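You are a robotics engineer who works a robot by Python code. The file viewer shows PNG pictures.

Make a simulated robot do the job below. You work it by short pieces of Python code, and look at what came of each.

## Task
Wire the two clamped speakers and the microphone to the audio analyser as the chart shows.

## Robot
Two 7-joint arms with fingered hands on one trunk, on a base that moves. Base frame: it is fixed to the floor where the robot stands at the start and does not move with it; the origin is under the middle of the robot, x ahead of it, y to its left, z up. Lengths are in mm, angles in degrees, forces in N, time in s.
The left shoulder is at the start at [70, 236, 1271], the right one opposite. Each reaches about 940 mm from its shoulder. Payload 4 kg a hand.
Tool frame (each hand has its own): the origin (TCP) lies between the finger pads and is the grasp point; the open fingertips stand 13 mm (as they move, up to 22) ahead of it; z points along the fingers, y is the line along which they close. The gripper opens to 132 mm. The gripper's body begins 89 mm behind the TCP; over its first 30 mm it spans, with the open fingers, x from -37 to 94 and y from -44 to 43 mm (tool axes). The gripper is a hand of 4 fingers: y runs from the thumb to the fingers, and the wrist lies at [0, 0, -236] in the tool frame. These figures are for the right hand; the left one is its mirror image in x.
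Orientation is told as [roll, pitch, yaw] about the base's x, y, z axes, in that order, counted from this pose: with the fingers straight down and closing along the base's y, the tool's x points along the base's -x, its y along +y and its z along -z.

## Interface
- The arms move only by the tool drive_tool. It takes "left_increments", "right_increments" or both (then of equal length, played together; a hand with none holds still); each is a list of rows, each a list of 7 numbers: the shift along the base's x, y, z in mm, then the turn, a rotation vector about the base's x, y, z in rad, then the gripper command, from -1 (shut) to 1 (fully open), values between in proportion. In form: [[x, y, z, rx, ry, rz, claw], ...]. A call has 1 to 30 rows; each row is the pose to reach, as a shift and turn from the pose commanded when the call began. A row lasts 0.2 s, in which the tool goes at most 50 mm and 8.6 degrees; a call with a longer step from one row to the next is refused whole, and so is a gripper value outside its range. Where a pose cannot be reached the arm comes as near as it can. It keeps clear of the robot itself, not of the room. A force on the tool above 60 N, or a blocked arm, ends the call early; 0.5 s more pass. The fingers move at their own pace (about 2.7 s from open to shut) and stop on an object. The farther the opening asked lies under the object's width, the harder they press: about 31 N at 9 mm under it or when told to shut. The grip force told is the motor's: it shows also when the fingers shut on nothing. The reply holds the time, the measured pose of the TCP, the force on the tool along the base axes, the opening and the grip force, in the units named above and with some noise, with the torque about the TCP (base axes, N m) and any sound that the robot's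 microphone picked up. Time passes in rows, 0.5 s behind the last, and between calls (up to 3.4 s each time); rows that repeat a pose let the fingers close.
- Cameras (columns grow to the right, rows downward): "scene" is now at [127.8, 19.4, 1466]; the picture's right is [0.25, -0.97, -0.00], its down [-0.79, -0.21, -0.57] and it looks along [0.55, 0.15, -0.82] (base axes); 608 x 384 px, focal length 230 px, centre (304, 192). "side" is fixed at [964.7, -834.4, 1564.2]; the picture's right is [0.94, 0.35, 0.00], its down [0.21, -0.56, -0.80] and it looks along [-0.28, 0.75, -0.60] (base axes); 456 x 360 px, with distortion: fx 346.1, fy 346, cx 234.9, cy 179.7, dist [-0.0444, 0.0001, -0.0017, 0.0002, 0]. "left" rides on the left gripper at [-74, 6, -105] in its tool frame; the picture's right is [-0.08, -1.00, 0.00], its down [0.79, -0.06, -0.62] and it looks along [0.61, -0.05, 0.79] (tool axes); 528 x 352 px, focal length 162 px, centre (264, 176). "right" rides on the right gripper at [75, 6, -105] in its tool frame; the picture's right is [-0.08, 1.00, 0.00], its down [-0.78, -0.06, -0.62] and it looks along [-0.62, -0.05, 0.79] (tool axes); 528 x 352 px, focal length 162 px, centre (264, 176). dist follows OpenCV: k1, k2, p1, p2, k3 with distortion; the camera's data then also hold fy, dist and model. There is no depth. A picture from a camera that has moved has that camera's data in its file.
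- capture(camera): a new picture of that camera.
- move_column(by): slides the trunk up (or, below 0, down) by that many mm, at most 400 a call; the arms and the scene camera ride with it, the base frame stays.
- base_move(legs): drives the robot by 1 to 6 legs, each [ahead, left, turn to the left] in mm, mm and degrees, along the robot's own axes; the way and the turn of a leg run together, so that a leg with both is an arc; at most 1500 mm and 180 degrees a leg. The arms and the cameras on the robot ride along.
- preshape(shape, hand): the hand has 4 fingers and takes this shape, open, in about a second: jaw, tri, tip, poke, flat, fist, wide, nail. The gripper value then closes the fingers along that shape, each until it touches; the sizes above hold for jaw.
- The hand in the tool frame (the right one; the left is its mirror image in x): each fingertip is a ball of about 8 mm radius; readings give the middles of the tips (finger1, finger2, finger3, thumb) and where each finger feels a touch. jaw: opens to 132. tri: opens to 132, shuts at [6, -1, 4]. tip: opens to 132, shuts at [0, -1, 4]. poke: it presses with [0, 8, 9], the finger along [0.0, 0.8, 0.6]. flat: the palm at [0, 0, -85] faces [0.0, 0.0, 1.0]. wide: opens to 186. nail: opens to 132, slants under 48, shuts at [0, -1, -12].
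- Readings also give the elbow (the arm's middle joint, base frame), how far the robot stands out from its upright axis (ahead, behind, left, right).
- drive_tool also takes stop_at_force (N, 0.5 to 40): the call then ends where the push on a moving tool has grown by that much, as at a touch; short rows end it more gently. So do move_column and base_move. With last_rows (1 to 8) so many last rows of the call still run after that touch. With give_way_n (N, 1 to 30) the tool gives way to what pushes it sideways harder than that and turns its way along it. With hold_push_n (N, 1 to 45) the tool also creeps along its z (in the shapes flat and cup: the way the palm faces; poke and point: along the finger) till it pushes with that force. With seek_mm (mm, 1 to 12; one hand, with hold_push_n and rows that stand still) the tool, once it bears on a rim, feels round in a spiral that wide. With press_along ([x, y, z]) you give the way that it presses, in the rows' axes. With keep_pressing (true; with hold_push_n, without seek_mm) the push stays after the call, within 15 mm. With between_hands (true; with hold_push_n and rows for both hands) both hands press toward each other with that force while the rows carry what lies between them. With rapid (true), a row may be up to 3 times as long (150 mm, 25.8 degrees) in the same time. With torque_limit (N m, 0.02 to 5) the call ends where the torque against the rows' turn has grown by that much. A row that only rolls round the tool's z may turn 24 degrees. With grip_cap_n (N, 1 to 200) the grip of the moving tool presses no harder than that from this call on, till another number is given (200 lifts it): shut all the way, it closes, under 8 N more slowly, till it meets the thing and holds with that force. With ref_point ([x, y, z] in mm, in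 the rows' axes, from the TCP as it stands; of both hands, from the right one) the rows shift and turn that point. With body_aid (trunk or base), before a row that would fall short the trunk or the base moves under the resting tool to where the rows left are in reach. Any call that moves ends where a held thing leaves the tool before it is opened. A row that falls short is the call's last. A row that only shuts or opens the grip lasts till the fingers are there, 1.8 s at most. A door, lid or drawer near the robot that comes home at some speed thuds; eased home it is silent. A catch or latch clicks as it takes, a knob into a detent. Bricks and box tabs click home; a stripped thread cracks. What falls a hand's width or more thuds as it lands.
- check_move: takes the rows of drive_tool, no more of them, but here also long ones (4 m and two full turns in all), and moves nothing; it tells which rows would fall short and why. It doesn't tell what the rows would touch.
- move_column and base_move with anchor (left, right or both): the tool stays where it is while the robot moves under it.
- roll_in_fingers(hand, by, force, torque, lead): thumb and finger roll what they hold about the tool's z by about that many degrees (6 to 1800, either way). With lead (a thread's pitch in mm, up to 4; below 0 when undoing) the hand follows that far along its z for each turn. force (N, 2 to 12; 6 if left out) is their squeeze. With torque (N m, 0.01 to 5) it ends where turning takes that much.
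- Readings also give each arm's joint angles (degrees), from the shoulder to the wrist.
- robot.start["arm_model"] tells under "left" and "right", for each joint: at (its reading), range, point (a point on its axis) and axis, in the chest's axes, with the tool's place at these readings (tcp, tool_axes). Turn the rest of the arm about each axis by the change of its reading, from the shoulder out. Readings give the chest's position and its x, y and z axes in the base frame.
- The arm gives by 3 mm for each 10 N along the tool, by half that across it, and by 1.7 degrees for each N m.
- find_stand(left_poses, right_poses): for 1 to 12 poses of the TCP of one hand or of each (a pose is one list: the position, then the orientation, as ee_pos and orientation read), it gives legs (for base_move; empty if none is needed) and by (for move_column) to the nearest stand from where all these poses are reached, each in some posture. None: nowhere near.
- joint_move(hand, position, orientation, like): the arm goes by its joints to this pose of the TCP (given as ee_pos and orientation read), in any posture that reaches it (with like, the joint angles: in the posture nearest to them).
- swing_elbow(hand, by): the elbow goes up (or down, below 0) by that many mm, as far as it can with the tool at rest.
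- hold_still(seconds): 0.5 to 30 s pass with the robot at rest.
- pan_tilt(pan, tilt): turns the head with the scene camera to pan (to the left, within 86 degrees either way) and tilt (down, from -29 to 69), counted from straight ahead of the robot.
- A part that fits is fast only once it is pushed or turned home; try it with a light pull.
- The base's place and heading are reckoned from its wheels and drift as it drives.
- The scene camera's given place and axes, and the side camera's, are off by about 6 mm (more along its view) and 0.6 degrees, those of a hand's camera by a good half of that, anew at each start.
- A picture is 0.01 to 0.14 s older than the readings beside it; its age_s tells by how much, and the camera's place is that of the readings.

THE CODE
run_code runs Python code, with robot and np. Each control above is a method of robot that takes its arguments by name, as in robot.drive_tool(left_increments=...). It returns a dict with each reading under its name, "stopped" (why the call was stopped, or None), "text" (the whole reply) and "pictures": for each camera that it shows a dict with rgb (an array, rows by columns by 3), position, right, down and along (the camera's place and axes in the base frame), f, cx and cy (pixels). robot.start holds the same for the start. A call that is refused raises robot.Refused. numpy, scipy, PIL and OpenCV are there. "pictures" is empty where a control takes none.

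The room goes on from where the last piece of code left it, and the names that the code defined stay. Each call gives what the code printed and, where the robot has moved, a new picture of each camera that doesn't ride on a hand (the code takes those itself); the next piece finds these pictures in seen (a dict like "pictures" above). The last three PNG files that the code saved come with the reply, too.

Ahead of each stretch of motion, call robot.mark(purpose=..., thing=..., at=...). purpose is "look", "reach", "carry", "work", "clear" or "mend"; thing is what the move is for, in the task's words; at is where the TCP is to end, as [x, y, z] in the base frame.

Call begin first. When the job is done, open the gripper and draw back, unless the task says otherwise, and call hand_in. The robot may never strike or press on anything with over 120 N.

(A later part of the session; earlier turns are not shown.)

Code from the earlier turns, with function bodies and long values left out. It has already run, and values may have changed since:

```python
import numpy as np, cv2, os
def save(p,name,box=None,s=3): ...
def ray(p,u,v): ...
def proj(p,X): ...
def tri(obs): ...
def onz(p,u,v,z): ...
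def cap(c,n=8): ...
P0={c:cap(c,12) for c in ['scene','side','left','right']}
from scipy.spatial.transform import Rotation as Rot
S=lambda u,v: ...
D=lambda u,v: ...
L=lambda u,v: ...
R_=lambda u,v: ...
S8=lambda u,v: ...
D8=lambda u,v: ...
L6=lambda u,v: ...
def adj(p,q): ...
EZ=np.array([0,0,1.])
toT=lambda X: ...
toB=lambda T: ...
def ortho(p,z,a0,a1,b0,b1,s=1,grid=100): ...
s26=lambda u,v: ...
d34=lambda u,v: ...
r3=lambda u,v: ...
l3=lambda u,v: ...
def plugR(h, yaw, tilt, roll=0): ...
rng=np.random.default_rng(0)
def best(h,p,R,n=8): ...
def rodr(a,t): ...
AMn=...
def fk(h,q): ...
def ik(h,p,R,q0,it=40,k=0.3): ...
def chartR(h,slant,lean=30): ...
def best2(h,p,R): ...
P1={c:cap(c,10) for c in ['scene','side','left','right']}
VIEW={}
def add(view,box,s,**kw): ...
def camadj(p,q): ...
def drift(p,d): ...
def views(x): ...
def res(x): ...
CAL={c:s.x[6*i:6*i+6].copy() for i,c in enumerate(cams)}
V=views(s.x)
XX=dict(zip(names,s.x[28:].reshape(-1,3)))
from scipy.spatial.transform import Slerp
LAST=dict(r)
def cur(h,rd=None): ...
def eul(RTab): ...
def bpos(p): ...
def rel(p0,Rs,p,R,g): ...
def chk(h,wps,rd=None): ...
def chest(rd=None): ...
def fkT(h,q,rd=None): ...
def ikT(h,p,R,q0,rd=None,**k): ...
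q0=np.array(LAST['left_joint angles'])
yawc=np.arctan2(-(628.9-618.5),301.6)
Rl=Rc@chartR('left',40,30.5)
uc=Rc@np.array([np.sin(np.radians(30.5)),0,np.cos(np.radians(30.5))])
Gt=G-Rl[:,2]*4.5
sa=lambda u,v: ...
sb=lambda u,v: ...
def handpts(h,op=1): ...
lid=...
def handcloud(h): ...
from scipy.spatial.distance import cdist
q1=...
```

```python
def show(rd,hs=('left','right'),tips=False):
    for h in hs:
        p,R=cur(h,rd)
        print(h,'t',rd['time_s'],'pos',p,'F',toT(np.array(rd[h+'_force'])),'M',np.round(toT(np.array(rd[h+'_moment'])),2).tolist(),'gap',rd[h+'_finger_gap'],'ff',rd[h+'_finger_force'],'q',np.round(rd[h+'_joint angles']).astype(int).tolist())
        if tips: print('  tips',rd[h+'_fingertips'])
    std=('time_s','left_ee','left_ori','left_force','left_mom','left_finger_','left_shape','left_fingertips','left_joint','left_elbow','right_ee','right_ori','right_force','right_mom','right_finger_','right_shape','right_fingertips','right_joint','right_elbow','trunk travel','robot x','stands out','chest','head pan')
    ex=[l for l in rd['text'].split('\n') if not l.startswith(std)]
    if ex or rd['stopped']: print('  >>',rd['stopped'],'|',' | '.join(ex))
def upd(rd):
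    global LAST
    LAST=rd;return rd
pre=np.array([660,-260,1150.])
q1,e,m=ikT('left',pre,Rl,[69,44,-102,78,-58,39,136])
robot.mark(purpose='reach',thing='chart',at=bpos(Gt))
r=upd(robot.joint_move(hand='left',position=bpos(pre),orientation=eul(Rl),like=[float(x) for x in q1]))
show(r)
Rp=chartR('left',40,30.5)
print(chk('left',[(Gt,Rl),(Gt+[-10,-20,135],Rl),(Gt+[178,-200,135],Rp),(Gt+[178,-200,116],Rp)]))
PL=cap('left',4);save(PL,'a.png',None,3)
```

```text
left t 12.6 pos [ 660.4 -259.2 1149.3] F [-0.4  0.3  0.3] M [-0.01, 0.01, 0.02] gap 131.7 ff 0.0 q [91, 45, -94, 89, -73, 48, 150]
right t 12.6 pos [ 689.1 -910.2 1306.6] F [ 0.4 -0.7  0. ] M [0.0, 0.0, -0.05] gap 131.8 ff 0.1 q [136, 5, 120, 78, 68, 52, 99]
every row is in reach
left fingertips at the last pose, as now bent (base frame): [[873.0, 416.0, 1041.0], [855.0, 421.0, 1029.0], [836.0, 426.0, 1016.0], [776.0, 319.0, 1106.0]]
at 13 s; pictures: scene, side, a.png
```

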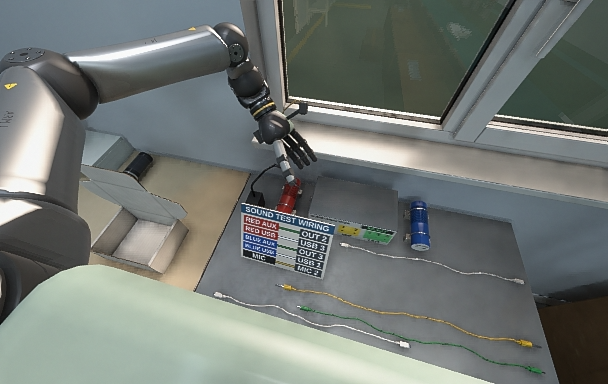

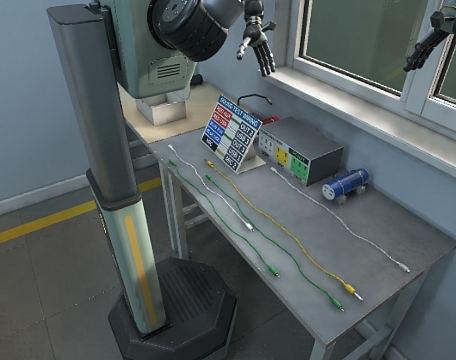

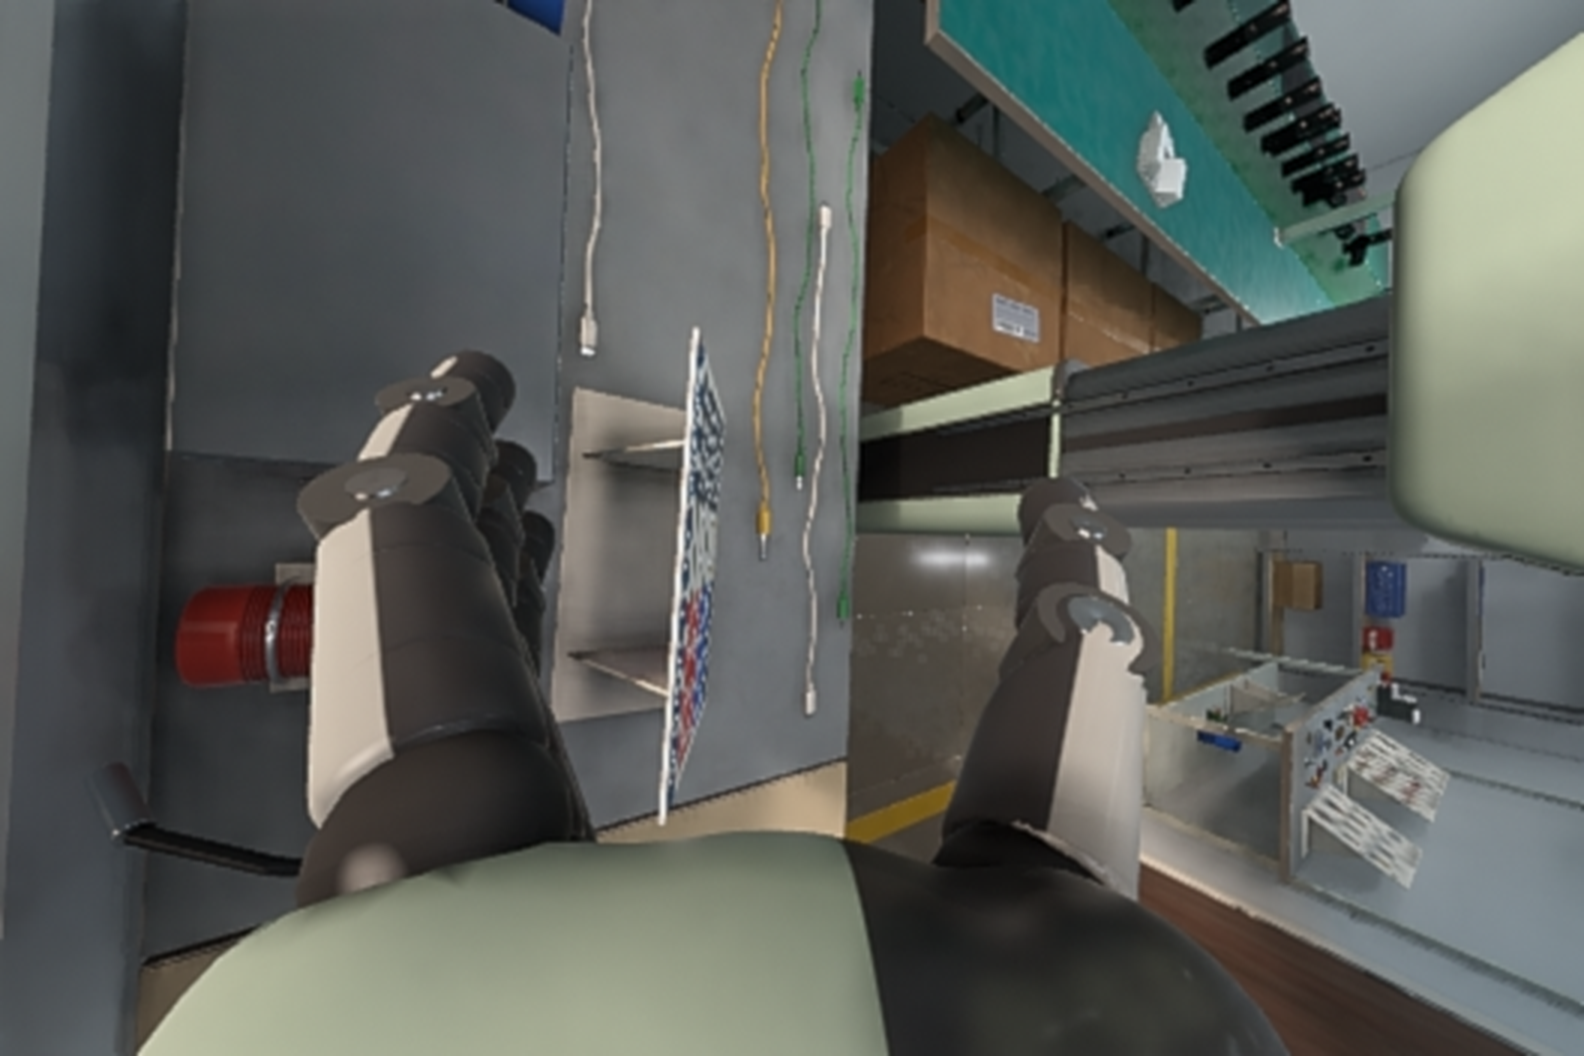

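```python
def cal(p,c): return camadj(p,CAL[c])
pc=cal(PL,'left')
print(proj(pc,XX['chartTR'])*3,proj(pc,XX['chartTL'])*3,proj(pc,XX['standBR'])*3)
VIEW['2left']=('left',PL,1)
add('2left',(0,0),3,chartTR=(696,327),chartTL=(663,823),standBR=(575,388),W2a=(588,331),Ya=(764,522),W1a=(810,701),W1b=(825,218),G1a=(843,607),G2a=(800,464),G1b=(859,91),anTBL=(166,451))
def g2c(gap): return float(np.clip(gap/66-1,-1,1))
def path(h,wps,g0=None,vmax=40,wmax=7.0,ease=True,smooth=True):
    """wps: list of (pos,R,grip); returns absolute poses per row"""
    p0,Rs=cur(h)
    if g0 is None: g0=GR[h]
    K=[(p0,Rs,g0)]+[(np.array(p,float),R,g) for p,R,g in wps]
    L=[max(np.linalg.norm(K[i+1][0]-K[i][0])/vmax,np.degrees(Rot.from_matrix(K[i+1][1]@K[i][1].T).magnitude())/wmax,1e-3) for i in range(len(K)-1)]
    S=np.r_[0,np.cumsum(L)];tot=S[-1]
    ra=1.5 if ease else 1e-6
    n=max(1,int(np.ceil(tot+ra)));t=np.arange(1,n+1,dtype=float);ra=min(ra,n/2)
    v=tot/(n-ra)
    s=np.where(t<ra,v*t*t/(2*ra),np.where(t>n-ra,tot-v*(n-t)**2/(2*ra),v*(t-ra/2)))
    s=np.clip(s,0,tot);s[-1]=tot
    Pp=np.array([k[0] for k in K]);Gg=np.array([k[2] for k in K])
    pos=lambda s_:np.stack([np.interp(s_,S,Pp[:,i]) for i in range(3)],-1)
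    X=pos(s)
    if smooth and len(K)>2:
        w=np.minimum(.8,np.minimum(s,tot-s));X=np.mean([pos(s+w*o) for o in np.linspace(-1,1,9)],0)
    Rr=Slerp(S,Rot.from_matrix([k[1] for k in K]))(s).as_matrix()
    return [(X[i],Rr[i],float(np.interp(s[i],S,Gg))) for i in range(n)]
GR={'left':1.,'right':1.}
def run(h,rows,**kw):
    while rows:
        p0,Rs=cur(h);ch,rows=rows[:30],rows[30:]
        rd=upd(robot.drive_tool(**{h+'_increments':[rel(p0,Rs,p,R,g) for p,R,g in ch]},**kw))
        GR[h]=ch[-1][2]
        if rd['stopped']: break
    return rd
def go(h,wps,hold=0,vmax=40,wmax=7.0,ease=True,**kw):
    rows=path(h,wps,vmax=vmax,wmax=wmax,ease=ease);rows+=[rows[-1]]*hold
    return run(h,rows,**kw)
r=go('left',[(Gt+uc*75,Rl,g2c(48)),(Gt,Rl,g2c(40))],vmax=25)
show(r,['left'],True)
PL=cap('left',4);save(PL,'a.png',None,3)
```

```text
[694.  328.4] [659.1 825.5] [572.8 388.3]
left t 15.1 pos [ 611.6 -224.   954. ] F [-0.2 -0.6  0.7] M [0.01, -0.01, -0.02] gap 39.9 ff 0.2 q [73, 46, -102, 83, -60, 40, 138]
  tips [[-23.7, 24.8, 4.6], [0.0, 24.4, 5.5], [23.8, 25.3, 5.1], [-0.1, -31.0, 3.0]]
  >> None | left joints allow a turn about the tool's z of: [330.0, -40.0]
at 15 s; pictures: scene, side, a.png
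```

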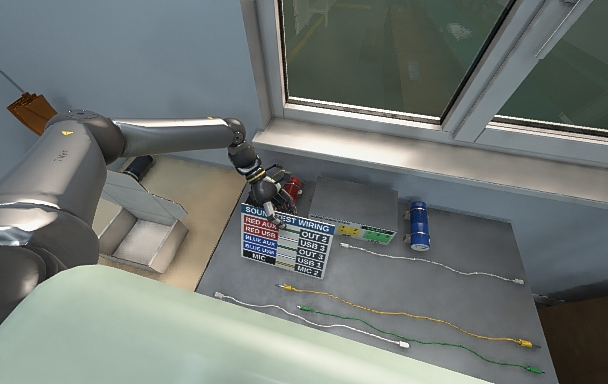

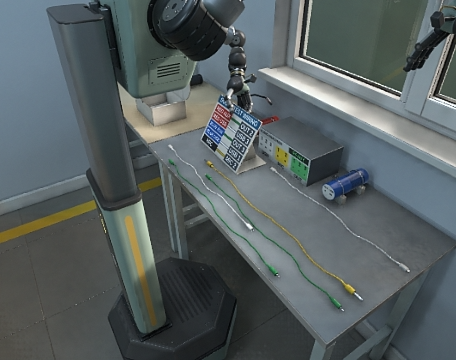

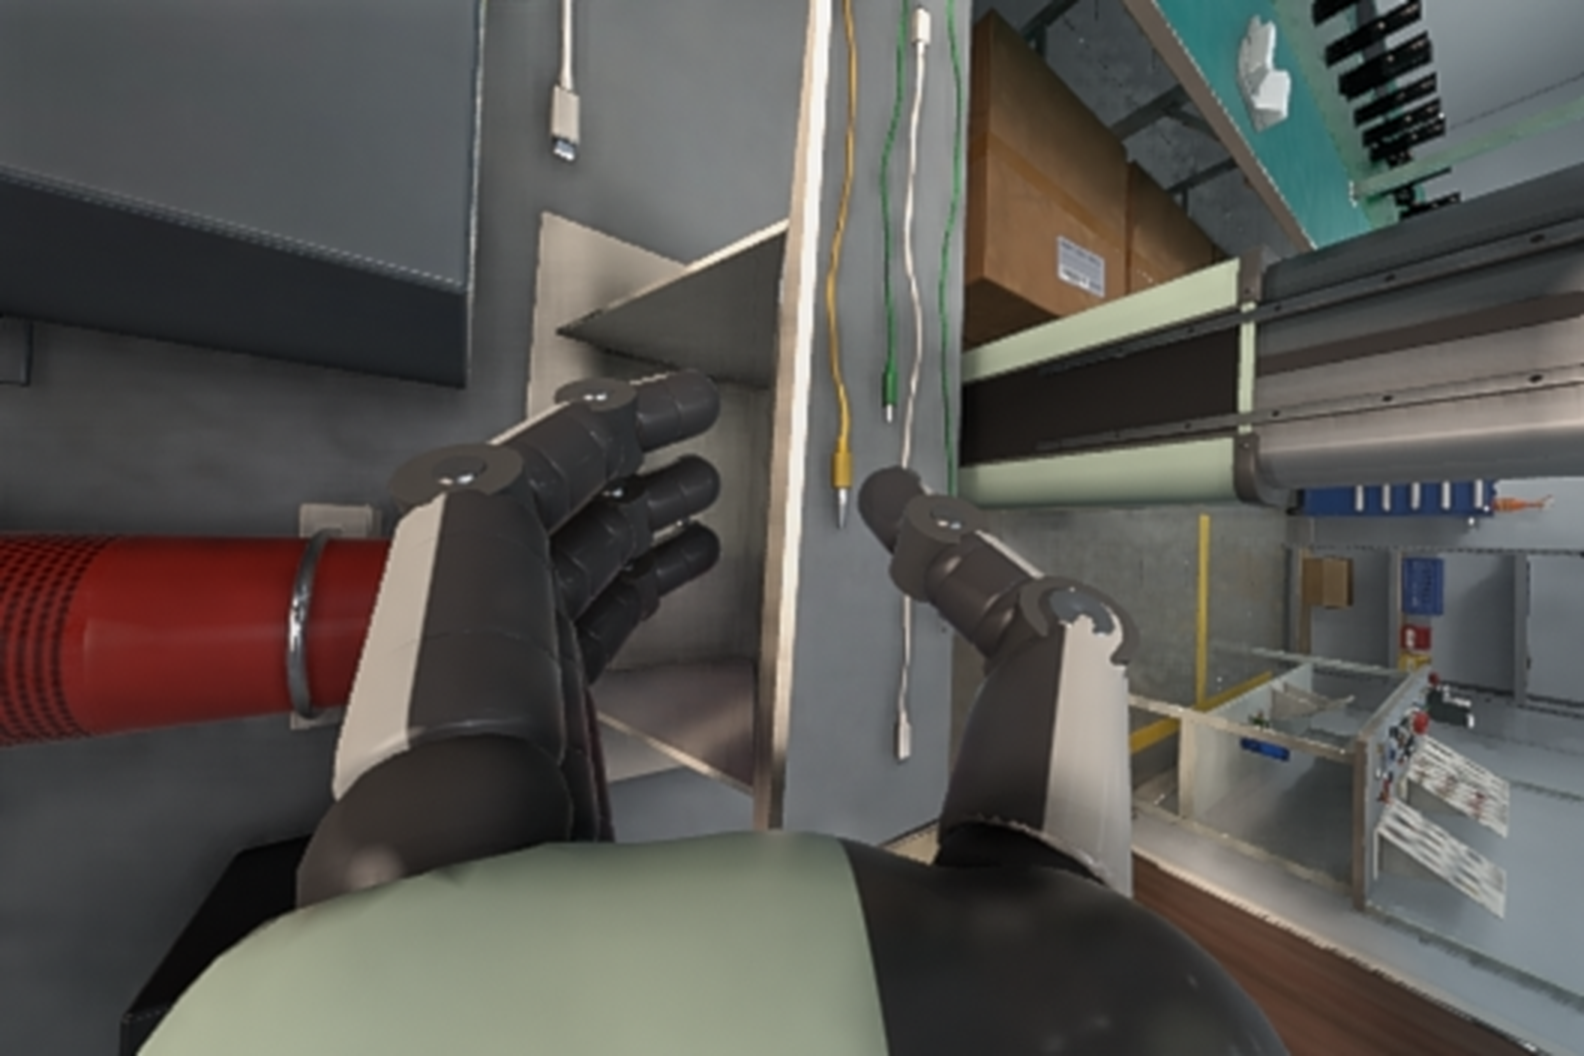

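```python
VIEW['3left']=('left',PL,1)
save(PL,'b.png',(170,15,210,65),20)
PSa=cap('scene',6)
p,R=cur('left')
r=run('left',[(p,R,-1)]*2);show(r,['left'],True)
robot.mark(purpose='carry',thing='chart',at=bpos(Gt+[178,-205,116]))
r=go('left',[(p+[-8,0,25],R,-1)],vmax=10,hold=2);show(r,['left'],True)
PL=cap('left',4);save(PL,'a.png',None,2)
save(cap('side',4),'c.png',(170,50,380,215),6)
```

```text
left t 17.7 pos [ 609.9 -224.   953.7] F [-1.7 -0.1  1.2] M [-0.01, -0.03, 0.04] gap 0.2 ff 31.2 q [73, 46, -102, 83, -60, 40, 138]
  tips [[-23.3, 5.9, 3.5], [0.1, 7.8, 4.2], [22.5, 6.9, 5.3], [0.1, -7.7, 2.9]]
  >> None | left_mean force: [-0.11, -0.05, 0.39] | left_touch: [[-22.7, 1.9, 4.3], [0.4, 2.5, 3.6], [22.6, 2.9, 4.6], [-0.8, -1.0, 3.7]] | right_mean force: [-0.02, -0.06, 0.09] | left joints allow a turn about the tool's z of: [330.0, -40.0]
left t 19.3 pos [ 604.3 -223.7  979.5] F [-0.7  0.1 -1.8] M [-0.03, -0.02, 0.0] gap 0.2 ff 31.1 q [74, 49, -100, 88, -61, 39, 140]
  tips [[-23.3, 5.9, 3.5], [0.1, 7.8, 4.2], [22.5, 6.9, 5.3], [0.1, -7.7, 2.9]]
  >> None | left_mean force: [0.23, -0.26, -1.24] | left_touch: [[-22.5, 1.4, 3.7], [0.4, 1.9, 3.7], [23.3, 1.8, 4.8], [-0.2, -0.9, 3.1]] | right_mean force: [0.16, 0.08, -0.03] | left joints allow a turn about the tool's z of: [330.0, -40.0]
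at 19 s; pictures: scene, side, b.png, a.png, c.png
```

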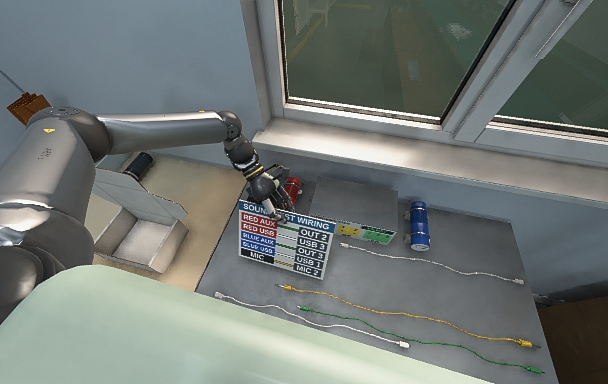

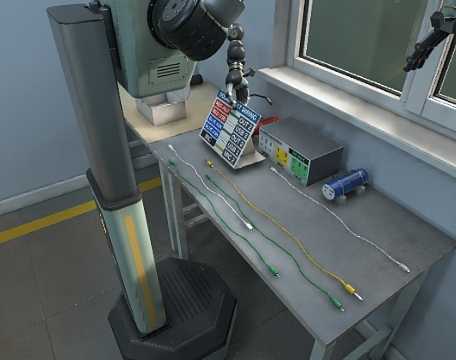

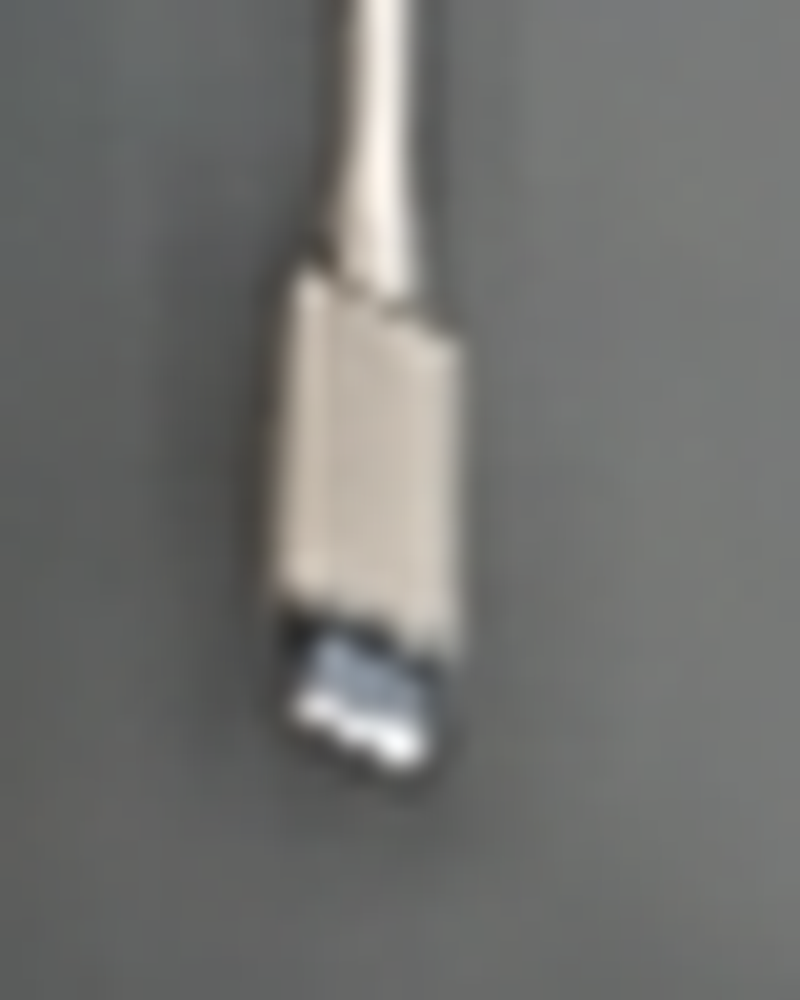

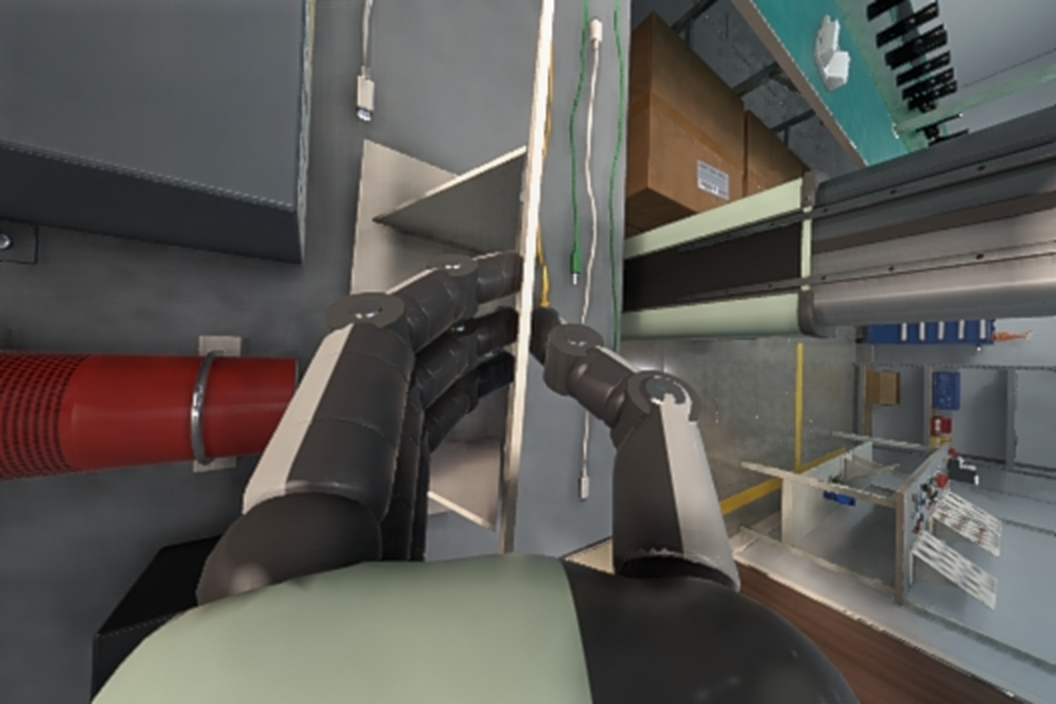

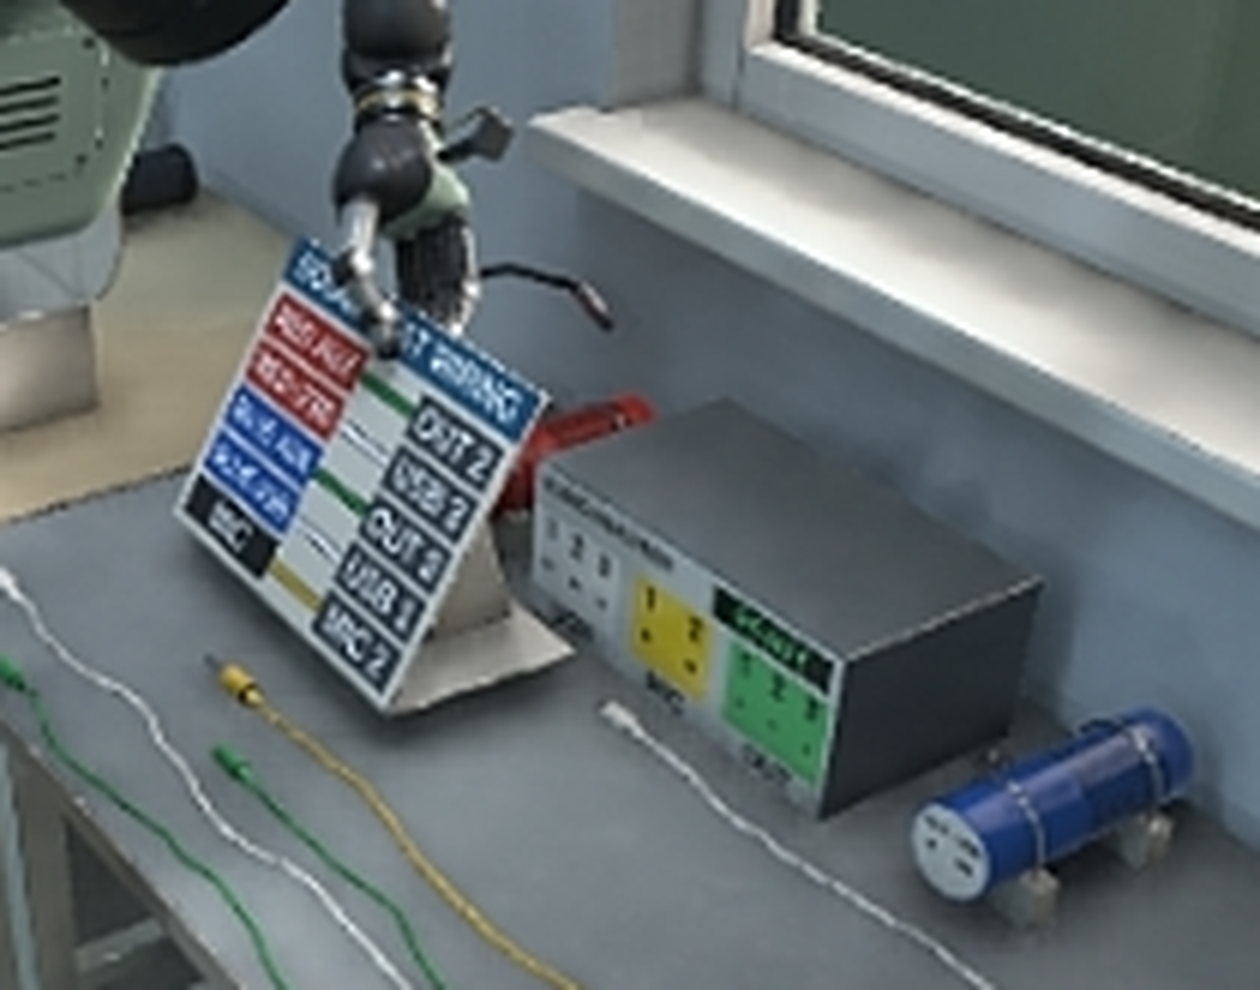

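```python
CH_P,CH_R=p.copy(),R.copy()      # grip pose with the chart at its own place
Rp=rodr(EZ,-yawc)@R
Pp=CH_P+[184,-206,115]
r=go('left',[(CH_P+[-10,-15,145],R,-1),(CH_P+[30,-70,150],R,-1),(Pp+[0,0,28],Rp,-1),(Pp+[0,0,10],Rp,-1)],vmax=28)
show(r,['left'])
PL=cap('left',4);save(PL,'a.png',None,2)
save(cap('side',4),'c.png',(200,40,410,215),6)
```

```text
left t 23.9 pos [ 796.8 -427.5 1076.8] F [-0.1  0.3 -2.1] M [0.03, -0.07, 0.02] gap 0.2 ff 31.1 q [88, -2, -123, 28, -54, 76, 152]
  >> None | left_touch: [[-23.0, 1.0, 4.3], [-0.5, 2.5, 4.1], [22.9, 2.4, 5.2], [0.0, -0.7, 2.9]] | left joints allow a turn about the tool's z of: [360.0, -20.0]
at 24 s; pictures: scene, side, a.png, c.png
```

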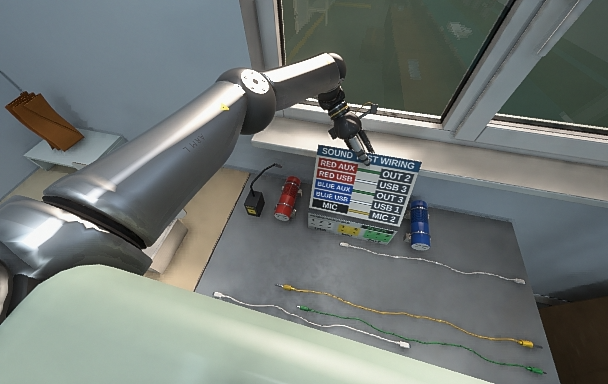

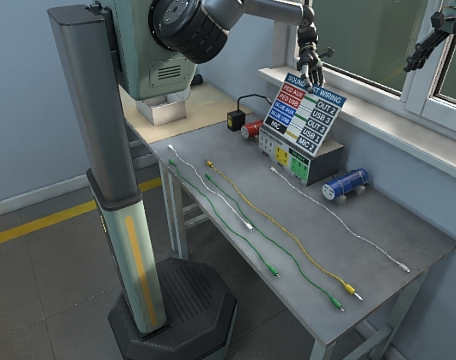

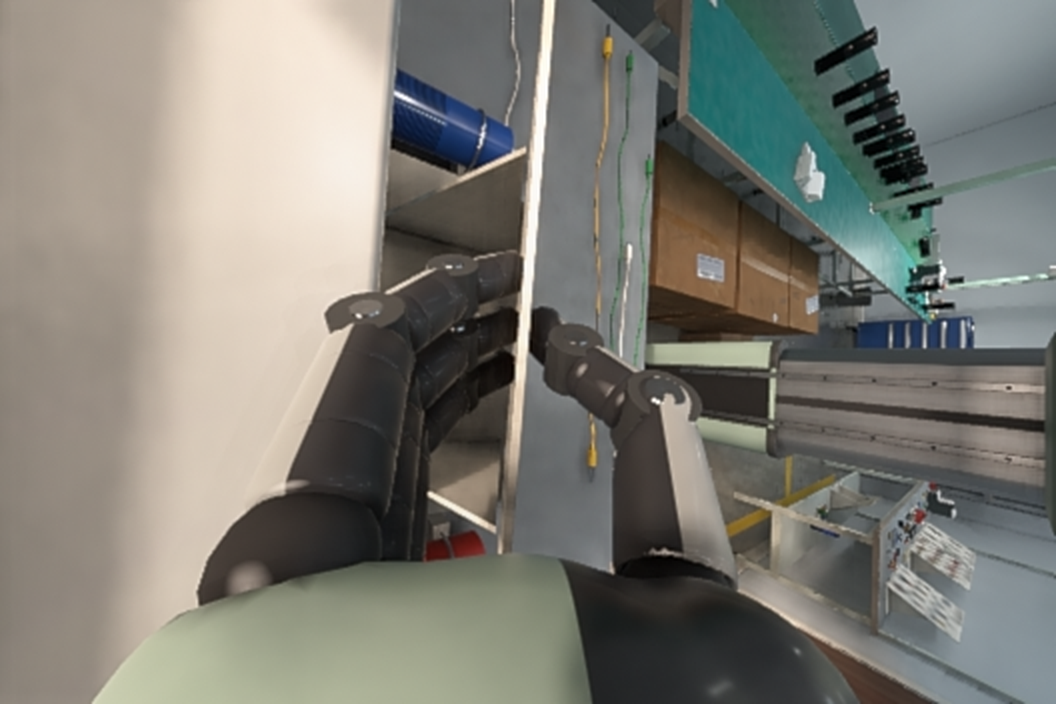

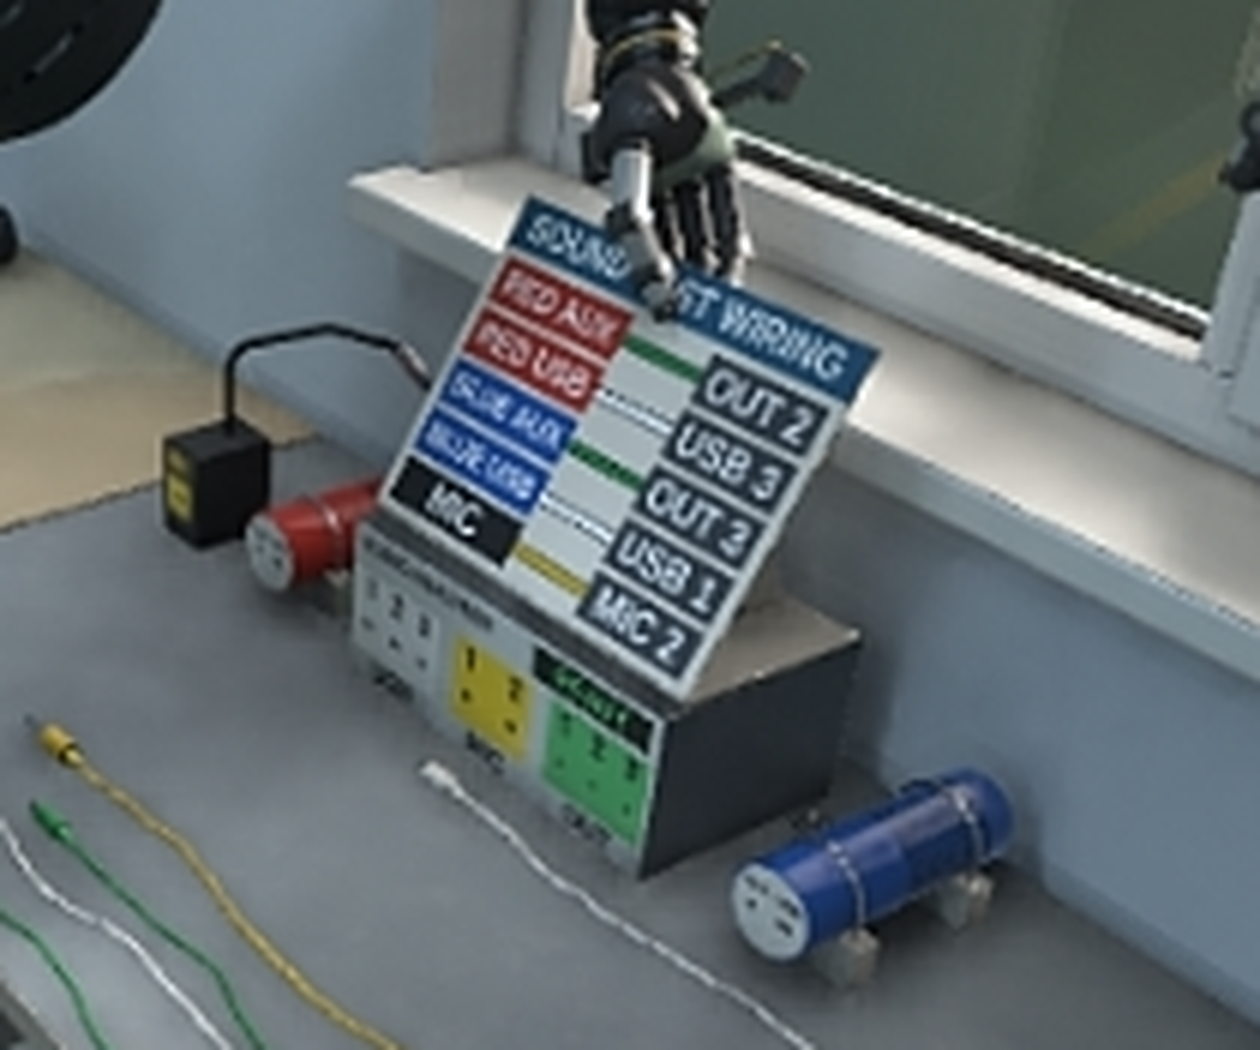

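```python
p,R=cur('left')
r=go('left',[(p+[0,0,-14],R,-1)],vmax=2,ease=False,stop_at_force=2.5);show(r,['left'])
PK_P,PK_R=cur('left')
print(chk('left',[(PK_P+[20,45,50],PK_R),(PK_P+[10,70,85],PK_R),(PK_P+[-120,130,85],PK_R)]))
```

```text
left t 25.3 pos [ 796.8 -429.7 1074.7] F [-0.5  1.1  1. ] M [0.06, -0.04, 0.03] gap 0.3 ff 30.7 q [88, -2, -124, 28, -54, 77, 153]
  >> stopped in row 4 (left hand): the force on the tool changed by as much as was asked; the commanded pose now lies on the row's line, as far along as the tool got | left_touch: [[-22.4, 1.1, 3.7], [0.0, 1.8, 3.8], [23.4, 2.2, 4.7], [0.6, -0.9, 3.2]] | left joints allow a turn about the tool's z of: [360.0, -20.0] | stopped in row 4 (left hand): the force on the tool changed by as much as was asked; the commanded pose now lies on the row's line, as far along as the tool got
every row is in reach
left fingertips at the last pose, as now bent (base frame): [[671.0, 356.0, 1166.0], [652.0, 360.0, 1153.0], [634.0, 365.0, 1141.0], [644.0, 351.0, 1162.0]]
at 25 s; pictures: scene, side
```

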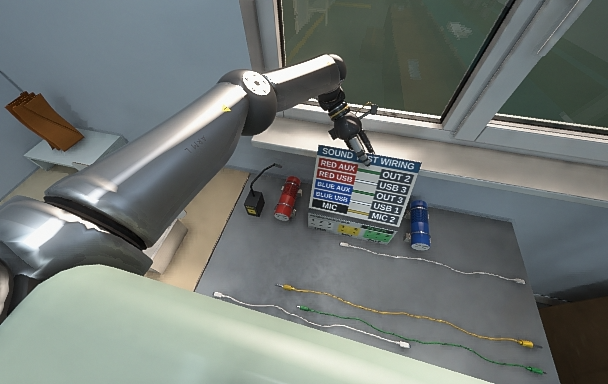

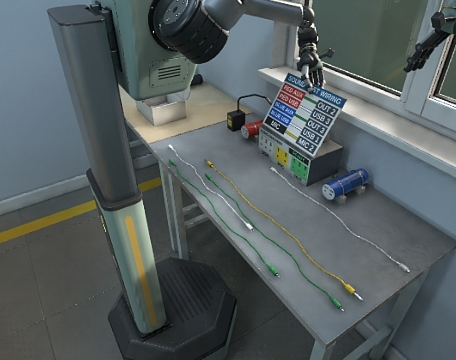

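```python
robot.mark(purpose='clear',thing='chart',at=bpos(PK_P+[10,70,85]))
r=run('left',[(PK_P,PK_R,g2c(36))]);show(r,['left'])
Rm=plugR('left',90,0)
rows=path('left',[(PK_P+[22,40,50],PK_R,g2c(40)),(PK_P+[12,70,85],PK_R,g2c(50)),(PK_P+[-110,120,70],Slerp([0,1],Rot.from_matrix([PK_R,Rm]))(.4).as_matrix(),g2c(80)),((520,-290,1000),Rm,1)],vmax=35)
print(len(rows));print(chk('left',[(p,R) for p,R,g in rows]))
```

```text
left t 26.9 pos [ 796.8 -429.5 1074.8] F [-0.6 -0.6 -0.4] M [0.0, -0.02, 0.0] gap 36.9 ff 0.1 q [88, -2, -124, 28, -53, 77, 153]
  >> None | left_mean force: [-0.03, -0.04, -0.37] | right_mean force: [0.03, -0.08, -0.01] | left joints allow a turn about the tool's z of: [360.0, -20.0]
15
left hand would fall short: row 12, 13, 14, 15 (row 12: joint 5, 7 at its end (1 is at the shoulder); short by 19.0 mm and 3.0 degrees; another posture of the arm reaches the last pose; with body_aid the robot looks for a place from which the rows are in reach)
left fingertips at the last pose, as now bent (base frame): [[579.0, 246.0, 995.0], [561.0, 260.0, 995.0], [543.0, 274.0, 995.0], [528.0, 217.0, 997.0]]
at 27 s; pictures: scene, side
```

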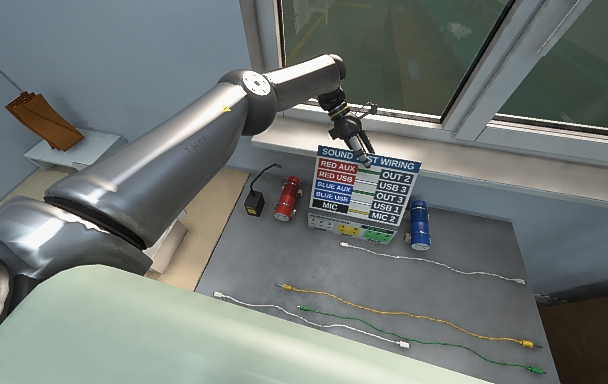

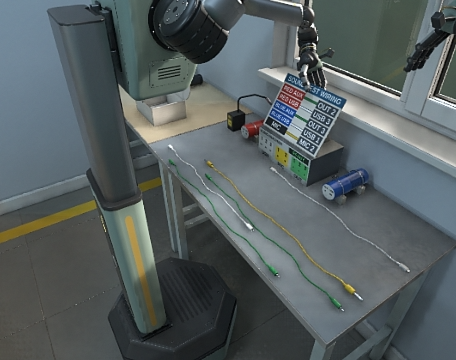

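```python
def postures(h,p,R,n=25):
    out=[];rg=AMn[h]['rg']
    for i in range(n):
        q,e,m=ikT(h,p,R,rng.uniform(rg[:,0],rg[:,1])*.6+.4*rg.mean(1),it=60,k=.5)
        if e<1 and not any(np.abs(q-o[1]).max()<12 for o in out): out.append((m,q))
    out.sort(key=lambda o:-o[0]);return out
T=25
for nm,p,R in [('Ya',(455,-264,790),plugR('left',90,T)),('Yahover',(455,-280,860),plugR('left',90,T)),('MIC',(660,-58,824),plugR('left',0,T)),('W1a',(382,-53,790),plugR('left',90,T)),('G1a',(334,-165,790),plugR('left',90,T))]:
    for m,q in postures('left',p,R)[:3]: print(nm,round(m),q.round(),fkT('left',q)[2][3])
```

```text
Ya 10 [  69.   -6. -135.   94.  -74.  -17. -161.] [ 559.4 -205.6 1253.1]
Ya 7 [   1.   19.  -57.  101.   -7. -108.   64.] [ 274.3  -58.1 1060.1]
Ya 7 [   6.   21.  -67.  101.   14. -108.   52.] [ 299.3  -47.3 1066. ]
MIC 42 [-11.  24.   2. 102. -41. -58. -40.] [ 223.2    1.3 1081. ]
MIC 42 [ -0.  49. -26. 102. -38. -47. -10.] [ 279.9  108.1 1158.1]
MIC 41 [ 13.  58. -48. 103. -33. -43.   2.] [ 321.4  137.  1203.8]
W1a 25 [-22.  47. -45. 118.  20. -90.  39.] [ 179.4   98.  1155.3]
W1a 24 [-28.  39. -24. 117. -36. -91.  76.] [ 147.1   66.3 1137.6]
W1a 24 [-16.  48. -57. 117.  42. -91.  25.] [ 202.1  100.1 1152.1]
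G1a 14 [ -10.   39.  -63.  117.   -7. -101.   76.] [ 215.3   56.4 1113.4]
G1a 14 [  -3.   41.  -74.  117.   10. -101.   68.] [ 243.5   63.8 1116.9]
G1a 14 [ -15.   36.  -53.  117.  -24. -101.   85.] [ 191.2   42.9 1108.1]
at 27 s; pictures: none, as the robot has not moved
```

```python
Rq=Slerp([0,1],Rot.from_matrix([PK_R,plugR('left',60,0)]))(.4).as_matrix()
rows=path('left',[(PK_P+[22,40,50],PK_R,g2c(40)),(PK_P+[12,70,85],PK_R,g2c(45)),((640,-290,1130),Rq,g2c(70))],vmax=35)
print(chk('left',[(p,R) for p,R,g in rows]))
r=run('left',rows);show(r,['left'])
robot.mark(purpose='reach',thing='yellow cable plug',at=bpos((455,-266,792)))
r=upd(robot.preshape(shape='tip',hand='left'));show(r,['left'],True);GR['left']=1.
def simj(h,q1,obst={}):
    q0=np.array(LAST[h+'_joint angles'])
    for t in np.linspace(0,1,9):
        p,R,pts=fkT(h,q0+(q1-q0)*t);H=handcloud(h)@R.T+p
        print(round(t,2),p,'z',R[:,2].round(2).tolist(),'low',H[:,2].min().round(),'maxa',H[:,0].max().round(),'elbow',pts[3],'wrist',pts[5],'lid',cdist(np.vstack([H,pts[3:],(pts[3]+pts[5])/2]),lid).min().round())
Hv=np.array([455,-285,875.])
q1,e,m=ikT('left',Hv,plugR('left',90,22),[1,19,-57,101,-7,-108,64]);print(q1,e,m)
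simj('left',q1)
PL=cap('left',4);save(PL,'a.png',None,3)
save(cap('side',4),'c.png',(200,20,380,160),7)
```

```text
every row is in reach
left fingertips at the last pose, as now bent (base frame): [[653.0, 336.0, 1128.0], [637.0, 350.0, 1118.0], [621.0, 363.0, 1109.0], [599.0, 315.0, 1135.0]]
left t 30.2 pos [ 641.2 -288.3 1132. ] F [0.4 0.7 0.4] M [-0.0, -0.03, 0.03] gap 67.9 ff 0.0 q [100, 39, -101, 101, -70, 33, 151]
  >> None | left joints allow a turn about the tool's z of: [340.0, -20.0]
left t 31.1 pos [ 641.3 -288.3 1131.9] F [-0.5  0.1  0.6] M [0.0, -0.02, 0.03] gap 132.0 ff 0.2 q [100, 39, -101, 101, -70, 33, 151]
  tips [[-22.8, 99.7, -10.3], [0.7, 73.3, 5.6], [23.6, 99.7, -9.9], [-0.5, -73.1, 4.8]]
[   1.9   17.7  -56.8  114.6   -1.1 -115.    58.3] 25.828088912354858 0.0
0.0 [ 638.4 -288.3 1133.1] z [-0.32, -0.38, -0.87] low 1088.0 maxa 758.0 elbow [ 539.    45.6 1440.9] wrist [ 713.  -198.5 1338.7] lid 337.0
0.12 [ 656.4 -349.9 1068.5] z [-0.15, -0.45, -0.88] low 1042.0 maxa 747.0 elbow [ 550.1   31.4 1381.9] wrist [ 691.3 -243.1 1276.5] lid 288.0
0.25 [ 668.2 -412.3 1026.8] z [0.04, -0.55, -0.84] low 978.0 maxa 757.0 elbow [ 548.    17.4 1320.1] wrist [ 659.4 -283.4 1224.8] lid 243.0
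0.38 [ 676.9 -459.  1003.1] z [0.23, -0.6, -0.77] low 939.0 maxa 764.0 elbow [ 532.1    3.6 1258.6] wrist [ 621.6 -318.2 1184.7] lid 210.0
0.5 [ 682.  -476.8  985.8] z [0.42, -0.55, -0.72] low 915.0 maxa 765.0 elbow [ 502.7  -10.1 1200.6] wrist [ 582.4 -346.1 1155.8] lid 197.0
0.62 [ 675.5 -460.7  962.6] z [0.55, -0.4, -0.73] low 893.0 maxa 755.0 elbow [ 460.5  -23.5 1149.2] wrist [ 545.3 -366.1 1135.7] lid 201.0
0.75 [ 643.5 -416.1  928.6] z [0.56, -0.16, -0.81] low 869.0 maxa 722.0 elbow [ 407.4  -36.6 1107.3] wrist [ 512.  -377.5 1121.2] lid 220.0
0.88 [ 573.5 -356.5  891.6] z [0.38, 0.1, -0.92] low 846.0 maxa 654.0 elbow [ 345.6  -49.5 1077.3] wrist [ 482.5 -380.  1108.5] lid 266.0
1.0 [ 464.3 -299.4  870.6] z [0.04, 0.31, -0.95] low 847.0 maxa 547.0 elbow [ 277.9  -62.2 1060.9] wrist [ 455.  -373.7 1094.8] lid 328.0
at 31 s; pictures: scene, side, a.png, c.png
```

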